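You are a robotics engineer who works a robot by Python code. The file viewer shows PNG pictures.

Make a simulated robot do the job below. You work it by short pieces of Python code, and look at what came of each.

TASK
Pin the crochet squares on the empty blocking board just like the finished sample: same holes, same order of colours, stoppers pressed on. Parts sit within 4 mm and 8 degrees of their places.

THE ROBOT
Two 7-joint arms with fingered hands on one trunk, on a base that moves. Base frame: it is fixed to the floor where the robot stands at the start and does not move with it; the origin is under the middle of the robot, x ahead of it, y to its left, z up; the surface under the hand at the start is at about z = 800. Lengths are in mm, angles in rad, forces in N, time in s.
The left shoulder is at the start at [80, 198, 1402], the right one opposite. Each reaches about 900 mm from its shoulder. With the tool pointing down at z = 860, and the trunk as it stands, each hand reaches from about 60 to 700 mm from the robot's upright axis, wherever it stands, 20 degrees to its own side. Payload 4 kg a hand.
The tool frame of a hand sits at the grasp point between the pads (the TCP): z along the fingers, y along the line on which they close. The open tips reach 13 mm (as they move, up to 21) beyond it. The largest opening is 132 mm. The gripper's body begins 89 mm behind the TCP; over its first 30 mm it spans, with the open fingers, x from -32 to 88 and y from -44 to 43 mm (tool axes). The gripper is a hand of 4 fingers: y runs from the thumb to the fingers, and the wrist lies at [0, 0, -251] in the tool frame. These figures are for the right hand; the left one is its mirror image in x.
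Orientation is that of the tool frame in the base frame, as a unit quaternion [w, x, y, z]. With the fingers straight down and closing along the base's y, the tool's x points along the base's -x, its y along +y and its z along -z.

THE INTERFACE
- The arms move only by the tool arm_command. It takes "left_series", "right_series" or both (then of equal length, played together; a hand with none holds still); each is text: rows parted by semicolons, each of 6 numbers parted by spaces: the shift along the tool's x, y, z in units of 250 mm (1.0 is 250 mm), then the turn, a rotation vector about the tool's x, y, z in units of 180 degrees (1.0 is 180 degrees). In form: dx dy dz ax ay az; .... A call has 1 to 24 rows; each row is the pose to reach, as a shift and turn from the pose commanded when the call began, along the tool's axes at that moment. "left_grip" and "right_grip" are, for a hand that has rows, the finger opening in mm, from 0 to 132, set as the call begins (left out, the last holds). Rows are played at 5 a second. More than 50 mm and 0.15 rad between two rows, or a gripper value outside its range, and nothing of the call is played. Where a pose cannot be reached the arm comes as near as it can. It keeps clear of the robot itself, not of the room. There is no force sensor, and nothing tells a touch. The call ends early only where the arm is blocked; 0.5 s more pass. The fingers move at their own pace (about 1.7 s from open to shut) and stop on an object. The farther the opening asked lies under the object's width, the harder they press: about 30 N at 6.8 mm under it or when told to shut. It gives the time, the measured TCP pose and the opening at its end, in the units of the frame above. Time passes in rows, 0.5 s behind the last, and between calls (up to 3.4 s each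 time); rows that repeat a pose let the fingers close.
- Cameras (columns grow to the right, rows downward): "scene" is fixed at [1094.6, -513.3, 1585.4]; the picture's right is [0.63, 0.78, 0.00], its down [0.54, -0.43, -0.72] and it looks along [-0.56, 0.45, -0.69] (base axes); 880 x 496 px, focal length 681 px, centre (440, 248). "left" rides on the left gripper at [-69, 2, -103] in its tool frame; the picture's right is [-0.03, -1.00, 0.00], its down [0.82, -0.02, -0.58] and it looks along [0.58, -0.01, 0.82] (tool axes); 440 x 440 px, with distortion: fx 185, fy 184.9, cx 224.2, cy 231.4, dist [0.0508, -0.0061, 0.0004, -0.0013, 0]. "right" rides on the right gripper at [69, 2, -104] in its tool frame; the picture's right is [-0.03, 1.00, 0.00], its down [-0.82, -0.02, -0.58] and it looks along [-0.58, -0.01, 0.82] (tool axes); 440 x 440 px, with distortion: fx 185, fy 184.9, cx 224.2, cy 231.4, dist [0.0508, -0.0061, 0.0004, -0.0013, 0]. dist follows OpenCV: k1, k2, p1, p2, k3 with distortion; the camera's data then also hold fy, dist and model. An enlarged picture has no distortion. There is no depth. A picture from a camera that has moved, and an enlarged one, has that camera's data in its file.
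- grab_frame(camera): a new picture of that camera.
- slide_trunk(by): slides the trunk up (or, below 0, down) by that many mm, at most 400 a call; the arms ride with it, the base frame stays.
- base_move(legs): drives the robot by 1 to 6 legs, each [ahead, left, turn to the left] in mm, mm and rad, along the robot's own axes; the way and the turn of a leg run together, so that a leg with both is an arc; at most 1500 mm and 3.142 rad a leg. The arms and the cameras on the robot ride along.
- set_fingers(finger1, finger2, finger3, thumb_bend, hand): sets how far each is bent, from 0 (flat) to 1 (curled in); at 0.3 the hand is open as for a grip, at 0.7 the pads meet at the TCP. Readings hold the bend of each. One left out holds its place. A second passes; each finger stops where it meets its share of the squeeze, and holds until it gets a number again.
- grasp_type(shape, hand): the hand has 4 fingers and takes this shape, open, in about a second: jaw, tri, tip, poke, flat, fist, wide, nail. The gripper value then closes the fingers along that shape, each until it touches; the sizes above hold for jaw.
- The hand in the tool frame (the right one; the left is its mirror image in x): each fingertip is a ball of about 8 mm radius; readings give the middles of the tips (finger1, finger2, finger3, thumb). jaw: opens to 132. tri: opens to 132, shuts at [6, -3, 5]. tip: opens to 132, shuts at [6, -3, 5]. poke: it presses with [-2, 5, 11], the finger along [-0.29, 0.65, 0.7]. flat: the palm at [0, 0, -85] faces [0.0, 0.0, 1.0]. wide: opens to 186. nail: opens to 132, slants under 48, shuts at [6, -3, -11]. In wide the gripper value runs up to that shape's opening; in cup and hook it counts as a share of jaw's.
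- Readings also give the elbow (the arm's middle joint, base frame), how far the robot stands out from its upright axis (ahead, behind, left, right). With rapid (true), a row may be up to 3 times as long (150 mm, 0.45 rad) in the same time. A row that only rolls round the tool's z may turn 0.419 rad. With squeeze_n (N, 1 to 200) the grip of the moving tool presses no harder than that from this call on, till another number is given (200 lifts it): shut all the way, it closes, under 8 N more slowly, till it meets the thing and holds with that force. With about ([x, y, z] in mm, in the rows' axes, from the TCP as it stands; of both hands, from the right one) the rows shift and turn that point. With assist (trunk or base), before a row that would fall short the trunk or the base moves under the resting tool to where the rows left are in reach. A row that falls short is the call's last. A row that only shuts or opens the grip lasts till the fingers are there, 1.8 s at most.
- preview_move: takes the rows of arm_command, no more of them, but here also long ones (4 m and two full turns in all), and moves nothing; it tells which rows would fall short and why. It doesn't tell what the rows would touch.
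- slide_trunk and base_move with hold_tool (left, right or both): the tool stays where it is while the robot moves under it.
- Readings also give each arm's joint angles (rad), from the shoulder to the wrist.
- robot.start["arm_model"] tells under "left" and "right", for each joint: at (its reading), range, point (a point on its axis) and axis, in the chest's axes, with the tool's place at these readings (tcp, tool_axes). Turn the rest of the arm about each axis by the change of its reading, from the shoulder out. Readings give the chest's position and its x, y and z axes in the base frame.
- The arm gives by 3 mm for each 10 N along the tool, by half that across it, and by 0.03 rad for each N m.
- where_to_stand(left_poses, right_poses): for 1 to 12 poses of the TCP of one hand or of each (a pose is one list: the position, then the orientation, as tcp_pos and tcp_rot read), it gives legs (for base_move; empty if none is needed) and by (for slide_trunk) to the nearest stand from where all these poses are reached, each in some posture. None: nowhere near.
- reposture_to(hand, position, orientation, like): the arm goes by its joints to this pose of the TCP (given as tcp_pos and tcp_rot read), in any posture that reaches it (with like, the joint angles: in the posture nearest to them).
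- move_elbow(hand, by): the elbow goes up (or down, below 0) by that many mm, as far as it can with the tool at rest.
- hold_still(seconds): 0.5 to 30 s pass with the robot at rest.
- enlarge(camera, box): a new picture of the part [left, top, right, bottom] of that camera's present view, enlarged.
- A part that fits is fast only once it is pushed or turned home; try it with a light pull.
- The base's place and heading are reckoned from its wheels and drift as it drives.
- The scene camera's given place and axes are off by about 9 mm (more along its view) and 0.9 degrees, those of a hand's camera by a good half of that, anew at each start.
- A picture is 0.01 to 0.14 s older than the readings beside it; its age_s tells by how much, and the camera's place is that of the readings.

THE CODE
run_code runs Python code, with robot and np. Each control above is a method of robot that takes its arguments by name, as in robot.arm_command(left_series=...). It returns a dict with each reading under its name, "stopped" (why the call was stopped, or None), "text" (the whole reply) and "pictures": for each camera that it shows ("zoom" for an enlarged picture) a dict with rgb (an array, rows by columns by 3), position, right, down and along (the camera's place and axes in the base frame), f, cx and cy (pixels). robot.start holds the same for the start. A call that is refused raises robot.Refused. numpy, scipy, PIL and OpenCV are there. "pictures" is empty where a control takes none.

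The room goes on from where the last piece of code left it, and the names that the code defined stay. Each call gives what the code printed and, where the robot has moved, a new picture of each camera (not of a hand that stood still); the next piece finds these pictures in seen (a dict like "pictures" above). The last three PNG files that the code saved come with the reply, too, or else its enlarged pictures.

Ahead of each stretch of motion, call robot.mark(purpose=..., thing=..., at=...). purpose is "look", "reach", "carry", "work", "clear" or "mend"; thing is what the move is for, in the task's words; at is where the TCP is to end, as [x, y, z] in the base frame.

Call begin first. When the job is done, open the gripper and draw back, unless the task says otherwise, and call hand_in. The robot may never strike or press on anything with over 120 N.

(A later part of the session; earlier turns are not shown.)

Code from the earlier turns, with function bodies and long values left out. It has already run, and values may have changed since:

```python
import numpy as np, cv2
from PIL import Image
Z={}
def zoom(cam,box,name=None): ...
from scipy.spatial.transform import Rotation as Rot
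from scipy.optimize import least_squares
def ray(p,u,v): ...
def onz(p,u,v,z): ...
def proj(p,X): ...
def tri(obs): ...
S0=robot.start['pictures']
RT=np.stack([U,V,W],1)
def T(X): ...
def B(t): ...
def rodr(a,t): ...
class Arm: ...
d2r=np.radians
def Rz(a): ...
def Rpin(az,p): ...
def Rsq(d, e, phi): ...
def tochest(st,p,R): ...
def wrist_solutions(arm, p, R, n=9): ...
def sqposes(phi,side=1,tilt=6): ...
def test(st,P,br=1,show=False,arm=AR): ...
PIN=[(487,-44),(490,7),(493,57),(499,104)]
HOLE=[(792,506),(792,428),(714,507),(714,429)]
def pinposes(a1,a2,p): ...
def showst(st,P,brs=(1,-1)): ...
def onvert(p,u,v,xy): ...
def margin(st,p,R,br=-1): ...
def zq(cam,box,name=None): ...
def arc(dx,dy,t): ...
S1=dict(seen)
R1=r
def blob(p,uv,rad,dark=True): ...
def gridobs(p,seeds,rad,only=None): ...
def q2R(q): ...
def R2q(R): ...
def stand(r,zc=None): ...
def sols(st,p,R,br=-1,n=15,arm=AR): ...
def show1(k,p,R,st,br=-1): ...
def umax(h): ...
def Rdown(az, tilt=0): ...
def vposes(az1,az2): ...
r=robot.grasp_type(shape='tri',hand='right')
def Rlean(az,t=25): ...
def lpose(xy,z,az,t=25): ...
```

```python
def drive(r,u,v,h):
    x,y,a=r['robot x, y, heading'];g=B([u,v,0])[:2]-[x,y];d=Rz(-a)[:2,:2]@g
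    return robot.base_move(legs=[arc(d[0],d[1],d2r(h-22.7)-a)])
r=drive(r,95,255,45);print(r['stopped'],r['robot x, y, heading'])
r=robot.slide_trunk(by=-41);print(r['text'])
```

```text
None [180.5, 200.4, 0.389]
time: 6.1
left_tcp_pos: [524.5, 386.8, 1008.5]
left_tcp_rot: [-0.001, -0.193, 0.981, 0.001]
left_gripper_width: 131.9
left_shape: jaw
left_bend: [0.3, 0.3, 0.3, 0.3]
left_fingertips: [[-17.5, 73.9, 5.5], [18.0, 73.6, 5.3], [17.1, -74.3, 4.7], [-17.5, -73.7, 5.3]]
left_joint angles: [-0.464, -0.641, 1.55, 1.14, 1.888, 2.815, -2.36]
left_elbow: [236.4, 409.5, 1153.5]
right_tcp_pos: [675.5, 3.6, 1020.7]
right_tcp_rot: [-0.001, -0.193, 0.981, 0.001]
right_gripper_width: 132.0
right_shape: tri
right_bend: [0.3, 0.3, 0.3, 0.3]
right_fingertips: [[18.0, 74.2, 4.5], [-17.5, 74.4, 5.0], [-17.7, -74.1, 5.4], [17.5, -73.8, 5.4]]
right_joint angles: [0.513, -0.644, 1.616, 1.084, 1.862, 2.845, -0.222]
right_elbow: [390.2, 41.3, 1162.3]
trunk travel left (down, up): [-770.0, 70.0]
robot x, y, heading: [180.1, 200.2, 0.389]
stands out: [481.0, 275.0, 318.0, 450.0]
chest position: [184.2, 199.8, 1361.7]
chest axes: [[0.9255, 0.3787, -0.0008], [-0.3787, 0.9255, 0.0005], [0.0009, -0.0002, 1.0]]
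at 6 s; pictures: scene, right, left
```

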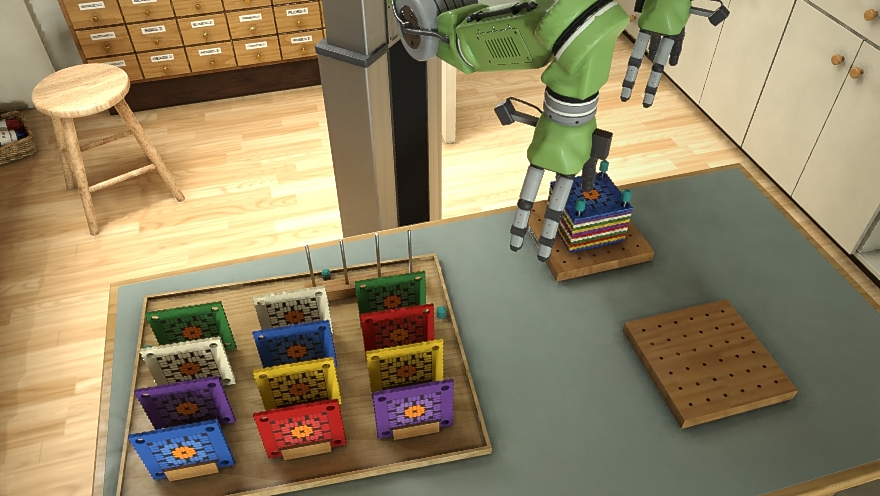

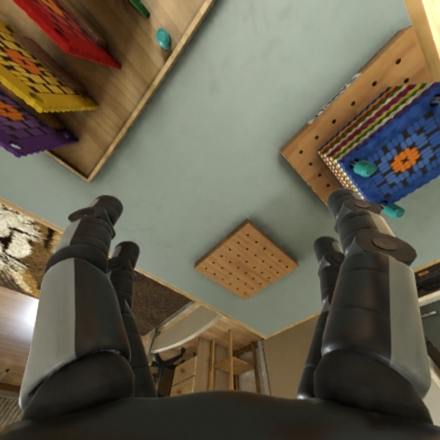

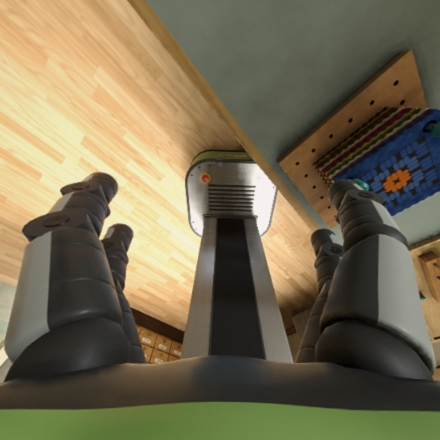

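```python
S2=dict(seen);R2=r
rr=robot.enlarge(camera='right',box=[187,200,307,320]);print(list(rr.keys()));Z['r2board']=rr['pictures']['zoom']
zq('right',[270,20,440,210],'r2sample')
zq('right',[0,0,220,200],'r2tray')
def sheet(names,fn='a.png',sc=1):
    ims=[Z[n]['rgb'] if isinstance(n,str) else n for n in names];h=max(i.shape[0] for i in ims)
    im=np.hstack([np.pad(i,((0,h-i.shape[0]),(0,0),(0,0))) for i in ims])
    if sc!=1: im=cv2.resize(im,None,fx=sc,fy=sc,interpolation=cv2.INTER_CUBIC)
    Image.fromarray(im).save(fn)
sheet(['r2board','r2sample','r2tray'],'a.png')
sheet(['r0a','r0b','r0c'],'b.png')
sheet(['r1tray','r0d','l1'],'c.png')
```

```text
['stopped', 'text', '3.69 times; it has an f, cx and cy of its own', 'pictures']
at 6 s; pictures: a.png, b.png, c.png
```

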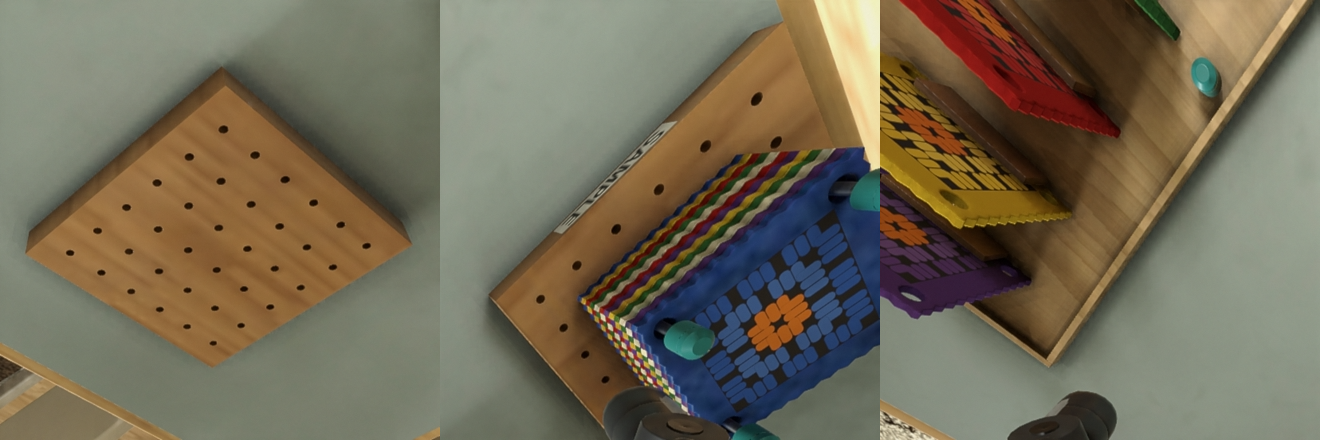

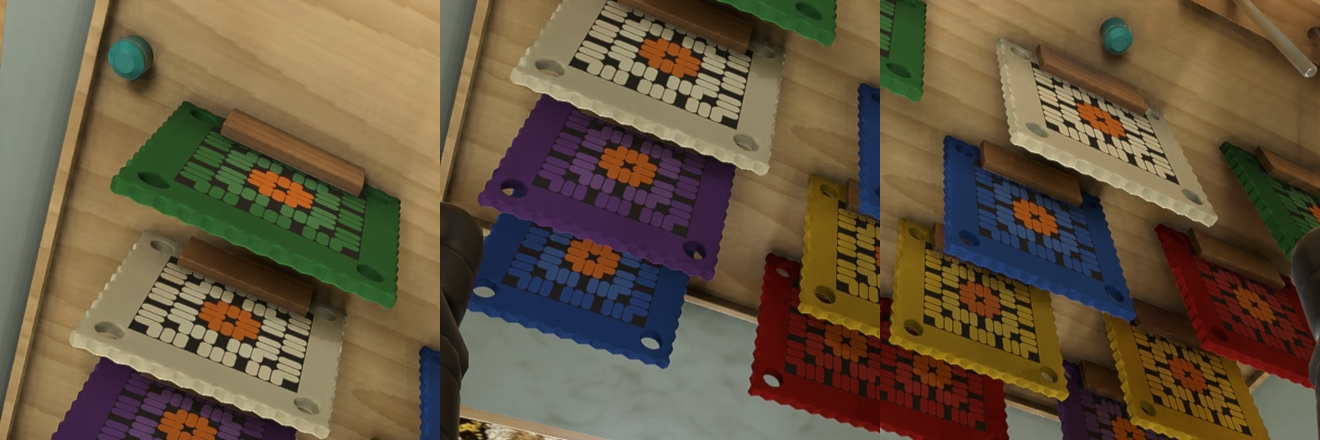

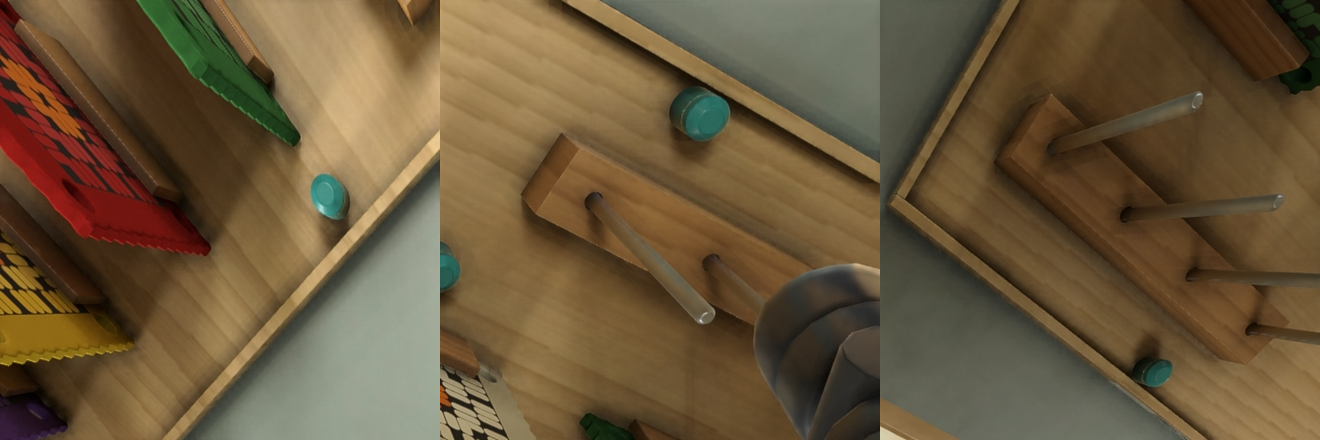

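```python
def Tcam(p):
    M=np.stack([T(p['right']),T(p['down']),T(p['along'])],1);u_,_,vt=np.linalg.svd(M);return T(p['position']),u_@vt
OBS=[];SH={}
def shot(n,cam,stand=2): SH[n]=(cam,stand)
def add(n,l,u,v,s=1.0): OBS.append((n,l,float(u),float(v),s))
def addgrid(n,g,seeds,rad,only=None,s=0.5):
    ob=gridobs(Z[n],seeds,rad,only)
    for (i,j),uv in ob.items(): add(n,(g,i,j),uv[0]+.5,uv[1]+.5,s)
    return len(ob)
for n in ['board','sample','pins','st1','pins6']: shot(n,'scene')
for n in ['r0a','r0b','r0c','r0d','r1','r2']: shot(n,'right',0)
shot('l1','left',0)
for n in ['r1board','r1sample','r1tray']: shot(n,'right',1)
for n in ['r2board','r2sample','r2tray']: shot(n,'right',2)
print(addgrid('board','B',[((0,0),(227,144)),((0,5),(480,84)),((5,0),(377,382)),((5,5),(651,310))],13),
 addgrid('r1board','B',[((0,0),(226,117)),((5,0),(71,228)),((5,5),(207,329)),((0,5),(359,241))],9),
 addgrid('r2board','B',[((0,0),(223,129)),((5,0),(70,253)),((5,5),(213,343)),((0,5),(366,245))],9))
def addpts(n,g,L,rad,s=0.5):
    for ij,uv in L:
        b=blob(Z[n],uv,rad)
        if b is not None: add(n,(g,*ij),b[0]+.5,b[1]+.5,s)
        else: print('miss',n,ij)
addpts('sample','S',[((0,0),(270,216)),((1,0),(289,248)),((2,0),(309,281)),((3,0),(329,315)),((4,0),(350,350)),((5,0),(371,386)),((5,1),(421,375)),((5,2),(470,365)),((5,3),(518,354)),((5,4),(566,343)),((5,5),(614,333)),((4,5),(589,298))],10)
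addpts('r1sample','S',[((0,0),(261,82)),((1,0),(218,117)),((2,0),(178,149)),((3,0),(141,179)),((4,0),(105,207)),((5,0),(72,234)),((5,1),(93,262)),((5,2),(112,289)),((5,3),(130,313)),((5,4),(147,336)),((5,5),(163,358))],8)
addpts('r2sample','S',[((0,0),(316,99)),((1,0),(266,146)),((2,0),(219,189)),((3,0),(176,229)),((4,0),(137,265)),((5,0),(101,299)),((5,1),(124,328)),((5,2),(145,354)),((5,3),(165,379))],10)
add('st1','stA',398,200,3);add('r1tray','stA',327,192);add('r2tray','stA',324,72)
add('pins','stB',253,213);add('r0d','stB',266,117);add('l1','stB',278,374)
add('pins','P0',178,115);add('r0d','P0',265,317);add('pins','P2',446,73);add('l1','P2',398,202);add('pins','P3',570,60);add('l1','P3',317,100)
add('pins','P1b',333,262);add('r0d','P1b',272,262,1.5);add('l1','P1b',311,275,1.5)
add('r0d','P0b',154,200,1.5);add('l1','P0b',372,330,1.5)
CAL={}
def camof(n,C=None,p=None,cam=None,stand=2):
    C=C or CAL
    if n is not None: p=Z[n];cam,stand=SH[n]
    o,R=Tcam(p);e=C[cam]
    o=o+R@e[:3];R=R@Rot.from_rotvec(e[3:]/1000).as_matrix()
    if cam!='scene':
        k=('pose',cam,tuple(np.round(p['position']/3)))
        if n is not None and POSE.get(n) in C:
            d=C[POSE[n]];o=o+d[:3];R=Rot.from_rotvec(d[3:]/1000).as_matrix()@R
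        if stand!=2:
            s=C['st%d'%stand];Q=Rz(s[2]/1000);c=np.array([100,200,0]);o=Q@(o-c)+c+[s[0],s[1],0];R=Q@R
    return o,R
POSE={}
def pj(o,R,p,X):
    c=(np.atleast_2d(X)-o)@R;return np.stack([p['cx']+p['f']*c[:,0]/c[:,2],p['cy']+p['f']*c[:,1]/c[:,2]],1)
def lm(l,C):
    if isinstance(l,tuple):
        g=C['g'+l[0]];q=Rz(g[2]/1000)@[(l[1]-2.5)*C['pitch'][0],(l[2]-2.5)*C['pitch'][0],0];return q+[g[0],g[1],C['zb'][0]]
    return C[l]
PRI={'scene':(np.zeros(6),[7,7,12,12,12,12]),'right':(np.zeros(6),[4,4,5,7,7,7]),'left':(np.zeros(6),[4,4,5,7,7,7]),'st0':(np.zeros(3),[8,8,12]),'st1':(np.zeros(3),[4,4,6]),
 'gB':([753,467,0],[50,50,100]),'gS':([463,414,0],[50,50,100]),'pitch':([26.],[1.]),'zb':([818.],[6.])}
def BA(extra=None,verbose=True):
    global CAL
    pri=dict(PRI)
    for n,(cam,stand) in SH.items():
        if cam!='scene':
            pos=np.array(Z[n]['position']);k=None
            for m,kk in POSE.items():
                if SH[m][0]==cam and np.linalg.norm(Z[m]['position']-pos)<0.35 and np.linalg.norm(Z[m]['along']-Z[n]['along'])<2e-3:k=kk
            POSE[n]=k or 'pose_'+n;pri[POSE[n]]=(np.zeros(6),[.5,.5,.5,1.5,1.5,1.5])
    C0=dict(CAL)
    for k,(m,s) in pri.items(): C0.setdefault(k,np.array(m,float))
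    free=sorted({o[1] for o in OBS if isinstance(o[1],str)})
    for l in free:
        if l not in C0:
            A=np.zeros((3,3));b=np.zeros(3)
            for n,ll,u,v,s in OBS:
                if ll==l:
                    o,R=camof(n,C0);p=Z[n];d=R@[(u-p['cx'])/p['f'],(v-p['cy'])/p['f'],1];d/=np.linalg.norm(d);M=np.eye(3)-np.outer(d,d);A+=M;b+=M@o
            C0[l]=np.linalg.solve(A+1e-9*np.eye(3),b)
    keys=list(pri)+[l for l in free if l not in pri];idx={};i=0
    for k in keys: idx[k]=slice(i,i+len(C0[k]));i+=len(C0[k])
    by={}
    for o in OBS: by.setdefault(o[0],[]).append(o)
    def res(x,parts=False):
        C={k:x[idx[k]] for k in keys};out=[];P={}
        for n,L in by.items():
            o,R=camof(n,C);e=(pj(o,R,Z[n],np.array([lm(l[1],C) for l in L]))-[[l[2],l[3]] for l in L])
            P[n]=e;out.append((e/np.array([[l[4]] for l in L])).ravel())
        for k,(m,s) in pri.items(): out.append((C[k]-m)/np.array(s))
        if extra: out.append(np.array(extra(C)).ravel())
        return P if parts else np.concatenate(out)
    s=least_squares(res,np.concatenate([C0[k] for k in keys]),loss='soft_l1',f_scale=2,x_scale='jac')
    CAL={k:s.x[idx[k]] for k in keys};sd=np.sqrt(np.diag(np.linalg.pinv(s.jac.T@s.jac)))
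    if verbose:
        print({n:round(float(np.sqrt((e**2).mean())),2) for n,e in res(s.x,True).items()})
        for k in keys:
            if verbose>1 or not k.startswith('pose'): print(k,CAL[k],'+-',sd[idx[k]])
    return s
def extra0(C): return [(C['P0'][2]-C['P2'][2])/.3,(C['P3'][2]-C['P2'][2])/.3,(C['stA'][2]-C['stB'][2])/.3,(C['P0b'][2]-C['P1b'][2])/.5]
s=BA(extra0,2)
```

```text
36 36 36
{'board': 0.06, 'r1board': 0.06, 'r2board': 0.06, 'sample': 0.08, 'r1sample': 0.06, 'r2sample': 0.05, 'st1': 1.0, 'r1tray': 0.33, 'r2tray': 0.18, 'pins': 0.97, 'r0d': 1.05, 'l1': 0.65}
scene [  1.83  -1.36 -20.8   -5.59  -4.22  -0.46] +- [4.57 3.36 8.36 1.01 3.62 3.51]
right [ 0.5  -0.97  2.15  8.94 -5.31  5.55] +- [3.07 2.96 3.18 1.33 3.13 4.15]
left [-0.39  0.7   1.91 -1.69  3.7  -0.8 ] +- [3.35 3.18 3.54 5.62 5.4  6.13]
st0 [ 1.31  3.94 -2.28] +- [2.79 4.36 7.51]
st1 [ 0.89  0.62 -1.91] +- [0.98 1.27 2.03]
gB [763.43 467.27  -0.75] +- [3.79 3.14 4.95]
gS [471.   411.12  10.18] +- [3.18 3.03 5.02]
pitch [26.14] +- [0.21]
zb [819.58] +- [3.46]
pose_r0a [ 0.03  0.02  0.06  0.09  0.22 -0.31] +- [0.5  0.5  0.5  1.47 1.49 1.5 ]
pose_l1 [-0.02 -0.   -0.01 -0.13  0.02  0.12] +- [0.5  0.5  0.5  1.48 1.49 1.49]
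pose_r1board [ 0.01  0.01 -0.33 -0.48  0.02 -0.16] +- [0.5  0.5  0.44 1.27 1.22 1.45]
pose_r2board [-0.04 -0.03  0.23  0.19 -0.08  0.14] +- [0.5  0.5  0.42 1.25 1.21 1.43]
P0 [487.94 -47.94 916.8 ] +- [3.53 4.31 3.14]
P0b [487.61 -47.71 825.41] +- [3.54 4.33 3.52]
P1b [491.97   1.97 825.05] +- [3.42 4.04 3.5 ]
P2 [493.51  54.53 916.9 ] +- [3.3  3.73 3.13]
P3 [499.68 102.03 916.99] +- [3.27 3.53 3.15]
stA [576.3  129.22 819.66] +- [3.18 3.35 3.47]
stB [452.47 -25.59 819.65] +- [3.49 4.22 3.47]
at 6 s; pictures: none, as the robot has not moved
```

```python
def tcp(r,h='right'): return T(r[h+'_tcp_pos']),RT.T@q2R(np.array(r[h+'_tcp_rot'])/np.linalg.norm(r[h+'_tcp_rot']))
ms=[]
for rr_,S in ((robot.start,S0),(R1,S1),(R2,S2)):
    p_,R_=tcp(rr_);o,Rc=Tcam(S['right']);ms.append((R_.T@(o-p_),R_.T@Rc));print(ms[-1][0],ms[-1][1].round(4).tolist())
Mo=np.mean([m[0] for m in ms],0);MR=Rot.from_matrix([m[1] for m in ms]).mean().as_matrix()
def camtool(C=None):
    e=(C or CAL)['right'];return Mo+MR@e[:3],MR@Rot.from_rotvec(e[3:]/1000).as_matrix()
def drawball(im,p,o,R,X,rad,col=(255,0,0),sc=1):
    d=X-o;L=np.linalg.norm(d);d=d/L;a=np.cross(d,[0.3,0.5,0.8]);a/=np.linalg.norm(a);b=np.cross(d,a)
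    t=np.linspace(0,2*np.pi,48);k=rad/L
    P=X-d*rad*k+rad*np.sqrt(1-k*k)*(np.outer(np.cos(t),a)+np.outer(np.sin(t),b))
    for q in pj(o,R,p,P)*sc: cv2.circle(im,(int(q[0]),int(q[1])),1,col,-1)
tips=np.array([[18,74,5],[-18,74,5],[-18,-74,5],[18,-74,5.]])
zq('right',[70,185,150,265],'fL');zq('right',[305,180,385,260],'fR')
ims=[]
for n in ('fL','fR'):
    im=cv2.resize((255*(Z[n]['rgb']/255.)**.6).astype(np.uint8),None,fx=1.5,fy=1.5,interpolation=cv2.INTER_CUBIC)
    for X in tips: drawball(im,Z[n],*camtool(),X,8,sc=1.5)
    ims.append(im)
sheet(ims,'a.png')
```

```text
[  70.6     2.71 -103.29] [[-0.026, -0.8155, -0.5781], [0.9997, -0.0204, -0.0161], [0.0014, -0.5784, 0.8158]]
[  69.15    1.59 -105.07] [[-0.0225, -0.8168, -0.5765], [0.9997, -0.0185, -0.0127], [-0.0003, -0.5767, 0.817]]
[  69.45    3.1  -104.18] [[-0.0257, -0.8161, -0.5774], [0.9997, -0.0207, -0.0153], [0.0006, -0.5776, 0.8163]]
at 6 s; pictures: a.png
```

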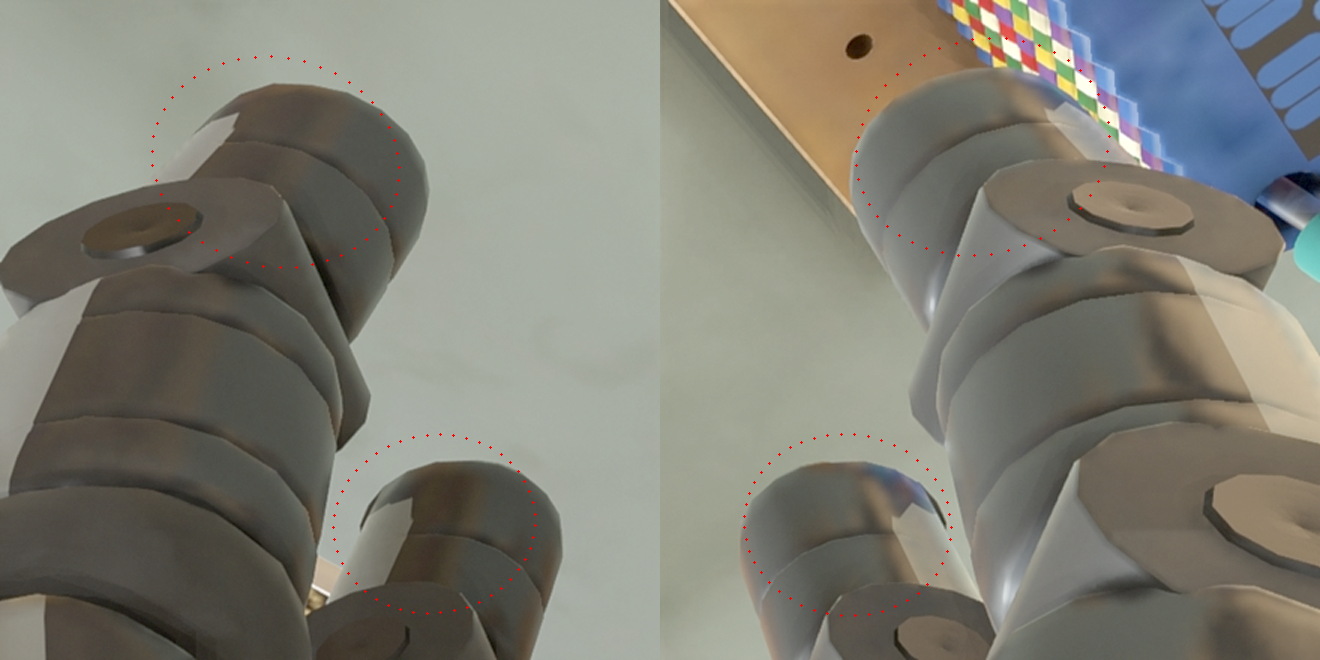

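```python
Mo=np.array([69.4,2.4,-104.0])
SIL=[('fL',[18,-74,5],[(280,84),(340,91),(390,116),(425,165),(240,98)]),('fL',[-18,-74,5],[(460,461),(510,470),(548,503),(562,545),(410,468)]),
('fR',[18,74,5],[(330,68),(280,76),(230,103),(192,170),(380,78)]),('fR',[-18,74,5],[(190,461),(140,470),(100,495),(81,535),(240,472)])]
PRI['rad']=([8.],[.3]);PRI['tipo']=([0.,0,0],[.4,.3,.7])
def extra1(C):
    out=extra0(C);o,R=camtool(C)
    for n,X,L in SIL:
        p=Z[n]
        for u,v in L:
            d=R@[(u/1.5-p['cx'])/p['f'],(v/1.5-p['cy'])/p['f'],1];d/=np.linalg.norm(d)
            out.append((np.linalg.norm(np.cross(X+C['tipo']-o,d))-C['rad'][0])/.4)
    return out
s=BA(extra1);print(np.array(extra1(CAL)))
st=stand(r);print(st)
for az in (-60,-50):
  for i in range(4):
    show1((az,i),*lpose(CAL['P0'][:2]+(CAL['P3'][:2]-CAL['P0'][:2])*i/3,945,az),st,1)
for az,xy in [(-30,(560,160)),(0,(620,270)),(25,(700,380)),(45,(802,506)),(45,(724,428))]: show1(az,*lpose(xy,935,az),st,1)
```

```text
{'board': 0.06, 'r1board': 0.05, 'r2board': 0.06, 'sample': 0.08, 'r1sample': 0.06, 'r2sample': 0.05, 'st1': 1.1, 'r1tray': 0.35, 'r2tray': 0.17, 'pins': 0.97, 'r0d': 1.06, 'l1': 0.65}
scene [ -1.21  -1.84 -22.08  -5.55  -4.57  -0.66] +- [2.09 1.8  6.15 1.   1.88 1.76]
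right [-0.43 -3.34 -0.05  9.3  -5.27  5.23] +- [0.46 0.63 0.72 1.32 1.93 1.48]
left [-0.1   2.61  3.38 -2.92  3.3   0.02] +- [3.02 2.69 2.68 5.53 5.25 6.05]
st0 [ 2.02  2.13 -1.93] +- [2.26 3.8  7.22]
st1 [ 0.58  0.74 -1.85] +- [0.92 1.24 2.02]
gB [762.03 464.91  -0.37] +- [1.66 1.98 2.32]
gS [469.06 408.55  10.5 ] +- [1.09 1.61 2.48]
pitch [26.19] +- [0.19]
zb [819.34] +- [2.46]
rad [8.33] +- [0.25]
tipo [-0.06  0.01  0.01] +- [0.4  0.3  0.68]
P0 [486.15 -51.36 916.73] +- [1.51 2.13 1.89]
P0b [485.78 -51.15 825.15] +- [1.55 2.13 2.58]
P1b [490.14  -1.38 824.79] +- [1.42 1.81 2.55]
P2 [491.73  51.33 916.84] +- [1.37 1.48 1.89]
P3 [497.92  98.89 916.94] +- [1.37 1.28 1.89]
stA [574.67 126.13 819.42] +- [0.84 1.01 2.48]
stB [450.58 -29.01 819.4 ] +- [1.59 1.96 2.49]
[-0.36  0.34  0.06  0.71  0.71  0.5   0.74  0.45  0.11 -1.29 -0.69 -0.18  0.56 -0.12  0.55  0.69  0.92  0.27  0.23 -1.05 -1.11 -0.12  0.28 -0.36]
(np.float64(92.8274888214417), np.float64(255.40700326949752), np.float64(44.98805823058902), np.float64(1361.7))
(-60, 0) 10 [ 1.54 -0.2  -0.14  2.54  2.22  2.23  1.01] elb [ 247.  210. 1027.] wr [ 442.   26. 1178.]
(-60, 0) 10 [ 1.54 -1.06  1.19  1.75  2.47  1.76  1.3 ] elb [ 223.  233. 1119.] wr [ 442.   26. 1178.]
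(-60, 1) 8 [ 1.33 -0.37  0.01  2.53  2.14  2.22  1.2 ] elb [ 213.  217. 1036.] wr [ 446.   76. 1178.]
(-60, 1) 8 [ 1.33 -1.07  1.05  1.93  2.36  1.84  1.46] elb [ 189.  231. 1113.] wr [ 446.   76. 1178.]
(-60, 2) 7 [ 1.06 -0.52  0.16  2.49  2.02  2.26  1.41] elb [ 182.  201. 1046.] wr [ 449.  126. 1179.]
(-60, 2) 7 [ 1.06 -1.15  1.05  1.97  2.24  1.88  1.7 ] elb [ 159.  208. 1122.] wr [ 449.  126. 1179.]
(-60, 3) 6 [ 0.76 -0.53  0.16  2.5   1.82  2.41  1.55] elb [ 176.  169. 1047.] wr [ 453.  176. 1179.]
(-60, 3) 6 [ 0.76 -1.04  0.9   2.07  2.04  2.1   1.83] elb [ 155.  168. 1105.] wr [ 453.  176. 1179.]
(-50, 0) 10 [ 1.61 -0.21 -0.14  2.55  2.34  2.2   0.83] elb [ 248.  215. 1028.] wr [ 429.   17. 1178.]
(-50, 0) 10 [ 1.61 -1.08  1.19  1.76  2.59  1.74  1.08] elb [ 225.  240. 1120.] wr [ 429.   17. 1178.]
(-50, 1) 8 [ 1.41 -0.4   0.01  2.55  2.28  2.16  1.03] elb [ 211.  227. 1038.] wr [ 433.   67. 1178.]
(-50, 1) 8 [ 1.41 -1.1   1.05  1.94  2.49  1.77  1.26] elb [ 189.  243. 1116.] wr [ 433.   67. 1178.]
(-50, 2) 6 [ 1.14 -0.56  0.16  2.51  2.18  2.15  1.27] elb [ 174.  213. 1051.] wr [ 437.  117. 1178.]
(-50, 2) 6 [ 1.14 -1.07  0.9   2.09  2.34  1.86  1.47] elb [ 155.  220. 1110.] wr [ 437.  117. 1178.]
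(-50, 3) 6 [ 0.81 -0.58  0.16  2.53  2.    2.25  1.48] elb [ 160.  175. 1053.] wr [ 441.  167. 1179.]
(-50, 3) 6 [ 0.81 -1.1   0.9   2.1   2.18  1.95  1.72] elb [ 141.  176. 1113.] wr [ 441.  167. 1179.]
-30 10 [ 0.62 -0.27 -0.14  2.55  2.05  2.26  1.34] elb [ 212.  159. 1031.] wr [ 483.  205. 1169.]
-30 10 [ 0.62 -1.13  1.19  1.77  2.31  1.8   1.68] elb [ 183.  154. 1125.] wr [ 483.  205. 1169.]
0 14 [ 0.4   0.09 -0.43  2.52  2.2   2.2   1.11] elb [ 279.  168. 1025.] wr [ 531.  270. 1169.]
0 14 [ 0.4  -1.06  1.49  1.34  2.49  1.64  1.46] elb [ 247.  155. 1142.] wr [ 531.  270. 1169.]
25 15 [ 0.31  0.4  -0.43  2.16  2.42  2.09  0.89] elb [ 372.  215. 1038.] wr [ 619.  342. 1169.]
25 15 [ 0.31 -0.61  1.64  0.66  2.69  1.49  1.18] elb [ 346.  202. 1168.] wr [ 619.  342. 1169.]
45 10 [ 0.24  0.84 -0.43  1.47  2.71  1.75  0.8 ] elb [ 480.  288. 1111.] wr [ 739.  443. 1169.]
45 10 [0.24 0.3  0.9  0.47 2.82 1.48 0.89] elb [ 476.  285. 1175.] wr [ 739.  443. 1169.]
45 14 [ 0.31  0.53 -0.43  1.98  2.59  2.03  0.62] elb [ 408.  234. 1053.] wr [ 661.  365. 1169.]
45 14 [ 0.31 -0.33  1.49  0.53  2.84  1.51  0.81] elb [ 388.  224. 1169.] wr [ 661.  365. 1169.]
at 6 s; pictures: none, as the robot has not moved
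```

```python
from scipy.spatial.transform import Slerp
def tcp_from_cam(p):
    o,Rc=Tcam(p);R=Rc@MR.T;return o-R@Mo,R
CP,CR=tcp_from_cam(S2['right']);print(CP,tcp(r)[0])
def ang(A,B_): return np.linalg.norm(Rot.from_matrix(A.T@B_).as_rotvec())
def plan(wps,p0=None,R0=None,step=42,astep=0.13,rnd=25,ease=True):
    """wps: list of (p,R[,round]); polyline with rounded corners, even pace, gentle ends"""
    P=[CP if p0 is None else np.array(p0,float)]+[np.array(w[0],float) for w in wps];Rs=[CR if R0 is None else R0]+[w[1] for w in wps]
    rd=[0]+[(w[2] if len(w)>2 else rnd) for w in wps];sl=Slerp(np.arange(len(P)),Rot.from_matrix(Rs));n=len(P)-1
    Ls=[max(np.linalg.norm(P[i+1]-P[i]),1e-6) for i in range(n)]
    def lin(t):
        i=min(int(t),n-1);return P[i]+(P[i+1]-P[i])*(t-i)
    ts=np.linspace(0,n,200*n+1);pts=np.array([lin(t) for t in ts]);tt=ts.copy()
    for i in range(1,n):
        if rd[i]<=0: continue
        a=min(rd[i]/Ls[i-1],.5);b=min(rd[i]/Ls[i],.5);m=(ts>i-a)&(ts<i+b);s=((ts[m]-(i-a))/(a+b))[:,None]
        pts[m]=(1-s)**2*lin(i-a)+2*s*(1-s)*P[i]+s*s*lin(i+b);tt[m]=((1-s)**2*(i-a)+2*s*(1-s)*i+s*s*(i+b))[:,0]
    rots=sl(np.clip(tt,0,n));da=(rots[:-1].inv()*rots[1:]).magnitude()
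    c=np.r_[0,np.cumsum(np.maximum(np.linalg.norm(np.diff(pts,axis=0),axis=1)/step,da/astep)+1e-9)];L=c[-1]
    if ease and L>1.5:
        k=int(np.ceil(L+0.9-1e-6));w=np.ones(k);w[0]=.6;w[-1]=.5
        if k>3 and L+1.4<=24: k=int(np.ceil(L+1.4));w=np.ones(k);w[0]=.55;w[-1]=.3;w[-2]=.75
    else: k=max(1,int(np.ceil(L-1e-6)));w=np.ones(k)
    s=np.cumsum(w)/w.sum()*L;ix=np.interp(s,c,np.arange(len(c)))
    return [(np.array([np.interp(i,np.arange(len(c)),pts[:,j]) for j in range(3)]),sl(np.clip(np.interp(i,np.arange(len(c)),tt),0,n)).as_matrix()) for i in ix]
def rows(L,p0=None,R0=None):
    p0=CP if p0 is None else p0;R0=CR if R0 is None else R0
    return '; '.join(' '.join('%.6f'%x for x in np.r_[R0.T@(p-p0)/250,Rot.from_matrix(R0.T@R).as_rotvec()/np.pi]) for p,R in L)
LOG=[]
def play(L,grip=None,sq=None,quiet=False,**kw):
    global CP,CR,r
    nchunk=int(np.ceil(len(L)/24));sz=int(np.ceil(len(L)/nchunk))
    for i in range(0,len(L),sz):
        c=L[i:i+sz];a=dict(right_series=rows(c),**kw)
        if grip is not None: a['right_grip']=grip
        if sq is not None: a['squeeze_n']=sq
        r=robot.arm_command(**a);CP,CR=c[-1];p,R=tcp(r);LOG.append((CP,CR,r))
        if not quiet or r['stopped']: print('t',r['time'],'stop',r['stopped'],'cmd',CP,'err',p-CP,'ang',Rot.from_matrix(R@CR.T).as_rotvec()*1000,'w',r['right_gripper_width'],'q',np.array(r['right_joint angles']))
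        if r['stopped'] or np.linalg.norm(p-CP)>8: print(r['text'][:700]);raise RuntimeError('stopped')
    return r
def prev(L):
    t=robot.preview_move(right_series=rows(L))['text'];print(t);return t
def mark(purpose,thing,p): robot.mark(purpose=purpose,thing=thing,at=[round(float(x),1) for x in B(p)])
PINCH=np.array([18,0,2.])
def lp(X,az,t=25):
    R=Rlean(az,t);return np.array(X,float)-R@PINCH,R
PT=[CAL['P0'],CAL['P0']+(CAL['P3']-CAL['P0'])/3,CAL['P2'],CAL['P3']]
prev([lp(PT[0]+[0,0,35],-55),lp(PT[0]+[0,0,-7],-55),lp(PT[0]+[0,0,30],-55),lp([530,140,950],-50),lp([801,504,930],20),lp([801,504,900],20),
 lp(PT[1]+[0,0,35],-55),lp(PT[1]+[0,0,-7],-55),lp(PT[2]+[0,0,35],-55),lp(PT[2]+[0,0,-7],-55),lp(PT[3]+[0,0,35],-70),lp(PT[3]+[0,0,-7],-70)])
```

```text
[ 621.31  264.42 1020.89] [ 621.79  264.   1020.7 ]
right hand would fall short: row 1, 2, 3, 4, 12 (row 1: the arm would meet the robot's body; short by 327.0 mm and 1.641 rad; another posture of the arm reaches the last pose; with assist the robot looks for a place from which the rows are in reach)
right fingertips at the last pose, as now bent (base frame): [[571.0, -105.0, 908.0], [570.0, -138.0, 924.0], [422.0, -131.0, 923.0], [424.0, -99.0, 908.0]]
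at 6 s; pictures: scene
```

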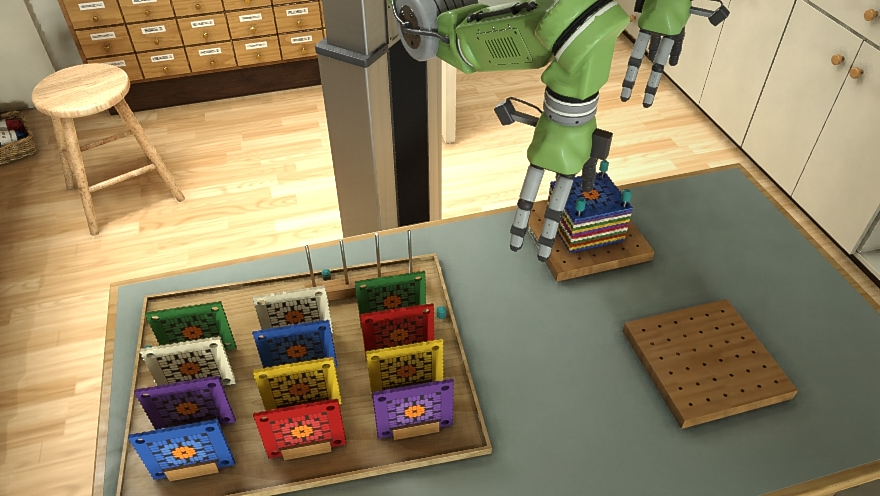

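```python
def pv(L,full=False):
    t=robot.preview_move(right_series=rows(L))['text'];return t if full else t.split('\n')[0]
for az in (-55,-80):
    for i in range(4):
        print(az,i,pv([lp([680,150,970],5),lp([640,20,970],-30),lp(PT[i]+[0,0,35],az),lp(PT[i]+[0,0,-7],az),lp(PT[i]+[0,0,30],az)]))
for az,t in ((0,0),(-30,10),(-30,15),(60,15),(40,15)):
    for i in (0,3):
        print(az,t,i,pv([lp([680,150,970],5),lp([640,20,970],0,t),lp(PT[i]+[0,0,35],az,t),lp(PT[i]+[0,0,-7],az,t),lp(PT[i]+[0,0,30],az,t)]))
```

```text
-55 0 every row is in reach
-55 1 every row is in reach
-55 2 every row is in reach
-55 3 right hand would fall short: row 3, 4 (row 3: the arm would meet the robot's body; short by 26.0 mm and 0.07 rad; the last pose is in reach with the trunk moved by -50.0 mm; with assist the robot looks for a place from which the rows are in reach)
-80 0 every row is in reach
-80 1 every row is in reach
-80 2 every row is in reach
-80 3 right hand would fall short: row 3 (row 3: the arm would meet the robot's body; short by 35.0 mm and 0.175 rad; another posture of the arm reaches the last pose; with assist the robot looks for a place from which the rows are in reach)
0 0 0 every row is in reach
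0 0 3 every row is in reach
-30 10 0 every row is in reach
-30 10 3 every row is in reach
-30 15 0 every row is in reach
-30 15 3 every row is in reach
60 15 0 every row is in reach
60 15 3 every row is in reach
40 15 0 every row is in reach
40 15 3 every row is in reach
at 6 s; pictures: scene
```

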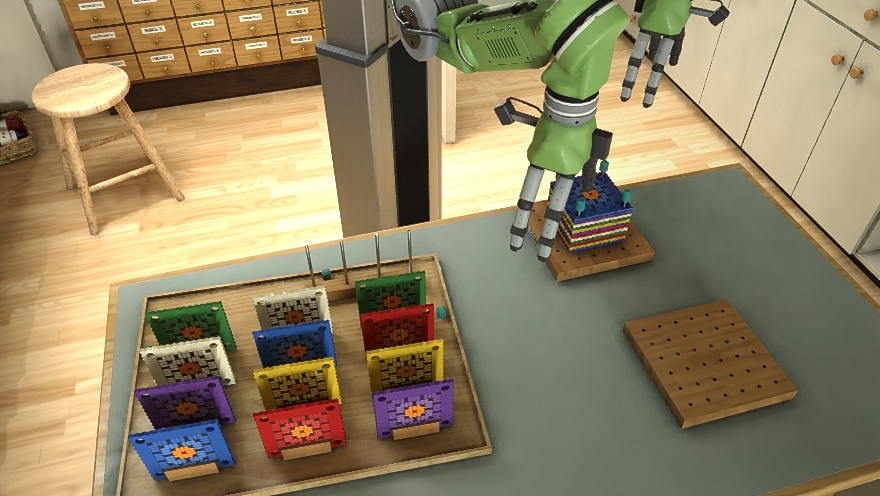

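```python
def hole(i,j): return lm(('B',i,j),CAL)
HO=[hole(4,4),hole(4,1),hole(1,4),hole(1,1)];print(np.array(HO))
for az,az2,t in ((45,30,20),(30,25,20),(45,30,17)):
    L=[]
    for k,i in enumerate((3,2)):
        L+=[lp(PT[i]+[0,0,30],az,t),lp(PT[i]+[0,0,-7],az,t),lp(PT[i]+[0,0,25],az,t),lp([530,160,945],az,t),lp(HO[k]+[0,0,108],az2,t),lp(HO[k]+[0,0,83],az2,t),lp(HO[k]+[0,0,125],az2,t)]
    print(az,t,pv(L));L=[]
    for k,i in ((2,1),(3,0)):
        L+=[lp([530,160,955],az,t),lp(PT[i]+[0,0,30],az,t),lp(PT[i]+[0,0,-7],az,t),lp(PT[i]+[0,0,25],az,t),lp([530,160,945],az,t),lp(HO[k]+[0,0,108],az2,t),lp(HO[k]+[0,0,83],az2,t),lp(HO[k]+[0,0,125],az2,t)]
    print(az,t,pv(L))
for i in (0,3): show1(i,*lp(PT[i]+[0,0,25],45,20),st,1)
```

```text
[[801.33 504.18 819.34]
 [801.3  425.61 819.34]
 [722.76 504.21 819.34]
 [722.73 425.64 819.34]]
45 20 right hand would fall short: row 1, 2, 3, 4, 5 (row 1: the arm would meet the robot's body; short by 179.0 mm and 0.314 rad; another posture of the arm reaches the last pose; with assist the robot looks for a place from which the rows are in reach)
45 20 right hand would fall short: row 1, 2, 3, 4, 5, 6, 9 (row 1: the arm would meet the robot's body; short by 113.0 mm and 0.279 rad; another posture of the arm reaches the last pose; with assist the robot looks for a place from which the rows are in reach)
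30 20 right hand would fall short: row 1, 2, 3, 4 (row 1: the arm would meet the robot's body; short by 179.0 mm and 0.384 rad; another posture of the arm reaches the last pose; with assist the robot looks for a place from which the rows are in reach)
30 20 right hand would fall short: row 1 (row 1: the arm would meet the robot's body; short by 111.0 mm and 0.367 rad; another posture of the arm reaches the last pose; with assist the robot looks for a place from which the rows are in reach)
45 17 right hand would fall short: row 1, 2, 3, 4 (row 1: the arm would meet the robot's body; short by 179.0 mm and 0.262 rad; another posture of the arm reaches the last pose; with assist the robot looks for a place from which the rows are in reach)
45 17 right hand would fall short: row 1, 2, 3, 4, 5, 6, 9 (row 1: the arm would meet the robot's body; short by 111.0 mm and 0.244 rad; another posture of the arm reaches the last pose; with assist the robot looks for a place from which the rows are in reach)
0 4 [ 1.85 -0.66  1.19  1.42  2.32  2.76 -1.33] elb [ 294.  159. 1103.] wr [ 437. -100. 1186.]
0 4 [ 1.85 -0.92  1.64  1.06  2.6   2.37 -1.09] elb [ 290.  168. 1158.] wr [ 437. -100. 1186.]
3 5 [ 1.43 -0.67  0.6   2.17  2.33  2.75 -0.87] elb [ 225.  219. 1060.] wr [ 449.   50. 1186.]
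3 5 [ 1.43 -1.1   1.19  1.8   2.65  2.31 -0.61] elb [ 209.  231. 1122.] wr [ 449.   50. 1186.]
at 6 s; pictures: scene
```

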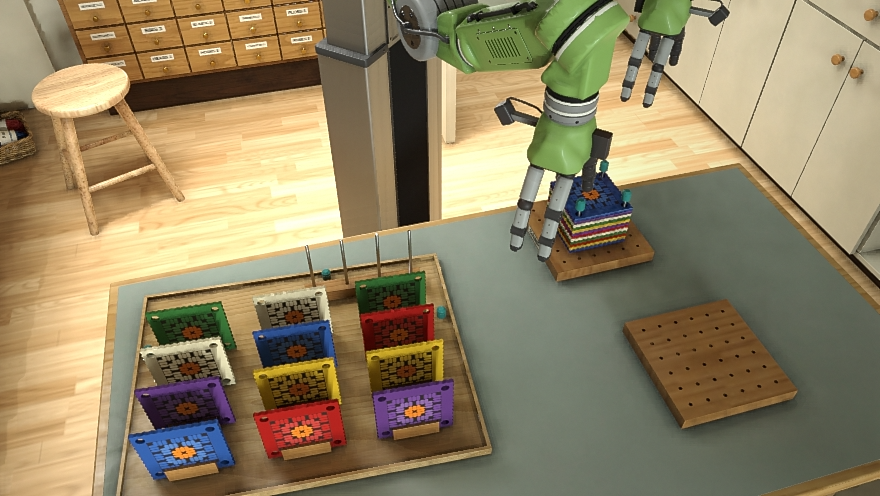

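```python
for az,t in ((90,20),(75,20),(75,15),(110,20)):
  for i,k in ((3,0),(0,3)):
    L=[lp([650,240,965],min(az,70),t),lp([575,170,950],az,t),lp(PT[3]+[0,0,28],az,t),lp(PT[i]+[0,0,28],az,t),lp(PT[i]+[0,0,-7],az,t),lp(PT[i]+[0,0,22],az,t),lp(PT[3]+[0,0,22],az,t),lp([575,170,940],az,t),lp([660,270,940],min(az,70),t),lp(HO[k]+[0,0,108],35,t),lp(HO[k]+[0,0,83],35,t)]
    print(az,t,i,pv(L))
```

```text
90 20 3 every row is in reach
90 20 0 every row is in reach
75 20 3 every row is in reach
75 20 0 every row is in reach
75 15 3 every row is in reach
75 15 0 every row is in reach
110 20 3 every row is in reach
110 20 0 right hand would fall short: row 4, 6, 7 (row 4: joint 3, 6 at its end (1 is at the shoulder); short by 123.0 mm and 0.0 rad; another posture of the arm reaches the last pose; with assist the robot looks for a place from which the rows are in reach)
at 6 s; pictures: scene
```

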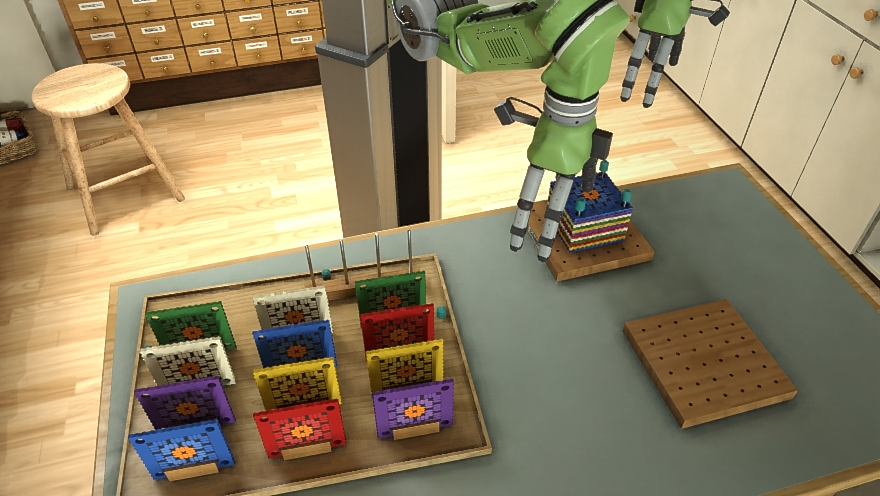

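```python
AZ,TL=75,20
L=plan([(*lp([610,205,975],65,14),50),(*lp([545,140,950],AZ,TL),40),lp(PT[3]+[0,0,24],AZ,TL)])
print(len(L),pv(L))
mark('reach','pin',L[-1][0]);play(L,grip=20)
print(r['right_fingertips'],r['right_bend'])
zq('right',[160,130,290,260],'h1');zq('scene',[330,170,477,303],'s1')
```

```text
9 right hand would fall short: row 4 (row 4: the arm would meet the robot's body; short by 17.0 mm and 0.105 rad; another posture of the arm reaches the last pose; with assist the robot looks for a place from which the rows are in reach)
t 8.0 stop None cmd [502.12 114.56 948.98] err [115.05 123.66  48.52] ang [-182.92   91.87 -311.57] w 32.2 q [ 0.68 -0.69  1.39  1.39  2.15  2.67 -0.38]
time: 8.0
left_tcp_pos: [524.0, 387.6, 1007.5]
left_tcp_rot: [-0.001, -0.193, 0.981, 0.001]
left_gripper_width: 131.9
left_shape: jaw
left_bend: [0.3, 0.3, 0.3, 0.3]
left_fingertips: [[-17.5, 73.9, 5.5], [18.0, 73.6, 5.3], [17.1, -74.3, 4.7], [-17.5, -73.7, 5.3]]
left_joint angles: [-0.463, -0.639, 1.548, 1.14, 1.89, 2.813, -2.36]
left_elbow: [236.4, 409.5, 1153.5]
right_tcp_pos: [661.3, -18.4, 997.5]
right_tcp_rot: [0.068, -0.294, 0.953, 0.026]
right_gripper_width: 32.2
right_shape: tri
right_bend: [0.62, 0.62, 0.62, 0.58]
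right_fingertips: [[18.3, 21.3, 5.6], [-19.0, 21.8, 5.9], [-18.0, -22.7, 5.8], [18.7, -28.6, 5.9]]
right_joint angles: [0.675, -0.693, 1.393, 1.391, 2.152, 2.667, -0.375]
Traceback (most recent call last):
  File "code30", line 5, in <module>
    mark('reach','pin',L[-1][0]);play(L,grip=20)
                                 ~~~~^^^^^^^^^^^
  File "code26", line 40, in play
    if r['stopped'] or np.linalg.norm(p-CP)>8: print(r['text'][:700]);raise RuntimeError('stopped')
                                                                      ^^^^^^^^^^^^^^^^^^^^^^^^^^^^^
RuntimeError: stopped
at 8 s; pictures: scene, right
```

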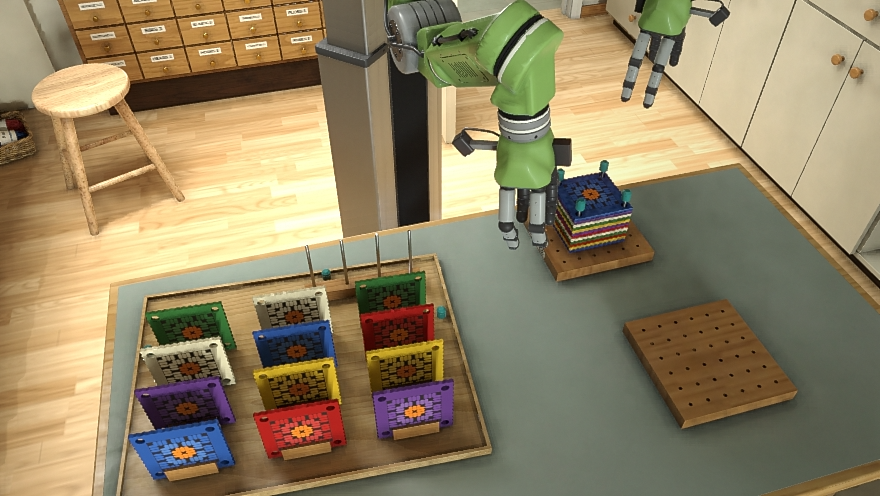

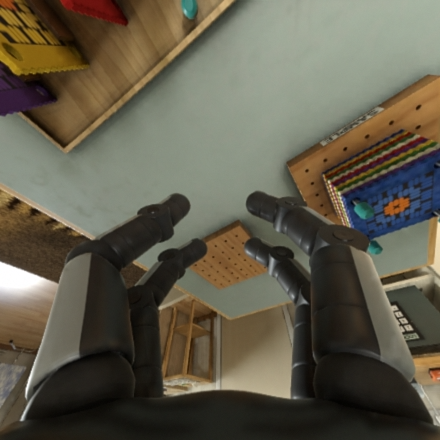

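```python
print(r['text'][700:])
pR=zq('right',[150,150,300,300],'h1')
CP,CR=tcp_from_cam(pR);print(CP,tcp(r)[0],CR)
def go(L,**kw):
    if len(L)<=24:
        t=pv(L)
        if 'every row' not in t: raise RuntimeError(t)
    else:
        t=pv(L[1::2][:23]+[L[-1]])
        if 'every row' not in t: raise RuntimeError(t)
    return play(L,**kw)
for w in ([(*lp([625,215,955],75,20),40),(*lp([575,165,948],AZ,TL),30)],[(*lp([640,215,955],75,18),40),(*lp([585,160,948],AZ,TL),30)],[(*lp([610,160,955],75,20),40)]):
    L=plan(w+[lp(PT[3]+[0,0,24],AZ,TL)]);print(len(L),pv(L))
```

```text
right_elbow: [358.9, 40.0, 1125.8]
right hand out of reach, approached as far as the arm can: row 3 (row 3: the arm would meet the robot's body; short by 7.0 mm and 0.052 rad)
right joints allow a turn about the tool's z of: [3.491, 0.0]
trunk travel left (down, up): [-770.0, 70.0]
robot x, y, heading: [180.1, 200.2, 0.389]
stands out: [482.0, 275.0, 318.0, 454.0]
chest position: [184.6, 200.0, 1361.6]
chest axes: [[0.9255, 0.3787, -0.0011], [-0.3787, 0.9255, 0.0006], [0.0012, -0.0001, 1.0]]
[617.78 238.08 998.53] [617.18 238.22 997.5 ] [[-0.54 -0.84  0.07]
 [-0.83  0.54  0.13]
 [-0.14  0.01 -0.99]]
9 every row is in reach
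9 every row is in reach
8 every row is in reach
at 8 s; pictures: scene, right, 095_zoom.png
```

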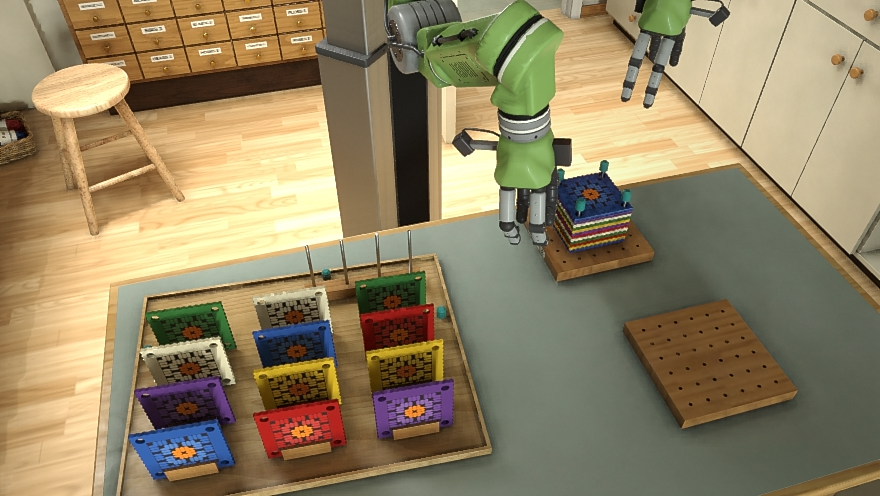

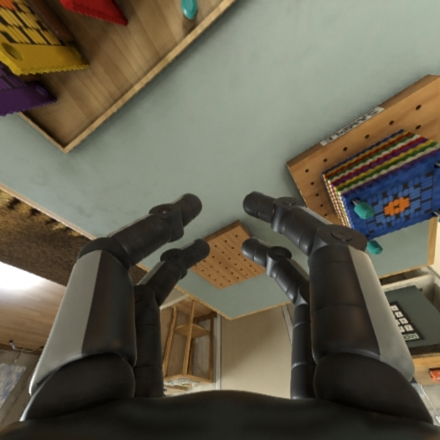

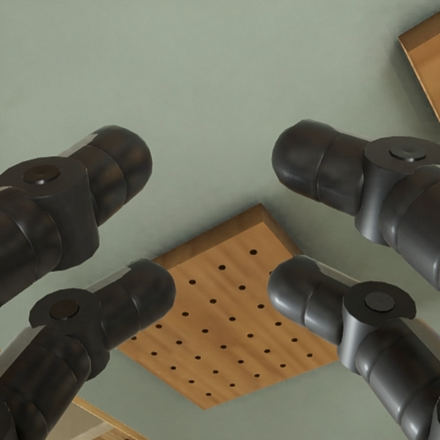

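```python
PINCH=np.array([18.3,0,5.5])
L=plan([(*lp([612,165,955],75,20),40),lp(PT[3]+[0,0,20],AZ,TL)])
mark('reach','pin',L[-1][0]);go(L,grip=20)
print(r['right_fingertips'],r['right_bend'])
zq('right',[150,140,300,290],'h1');zq('scene',[330,170,477,303],'s1');zq('right',[0,0,440,440],'h1f')
print(tcp_from_cam(Z['h1'])[0]-CP)
```

```text
t 10.6 stop None cmd [501.88 113.68 948.37] err [ 1.17 -0.15 -0.37] ang [ 2.47 -3.54 -0.53] w 20.2 q [ 1.42 -1.08  1.37  1.58  2.43  2.61 -1.32]
[[18.3, 18.4, 5.3], [-18.0, 17.3, 5.7], [-18.5, -17.8, 4.7], [18.5, -18.3, 5.5]] [0.64, 0.64, 0.64, 0.64]
[-0.14  0.69 -1.01]
at 11 s; pictures: scene, right, 102_zoom.png, 103_zoom.png, 104_zoom.png
```

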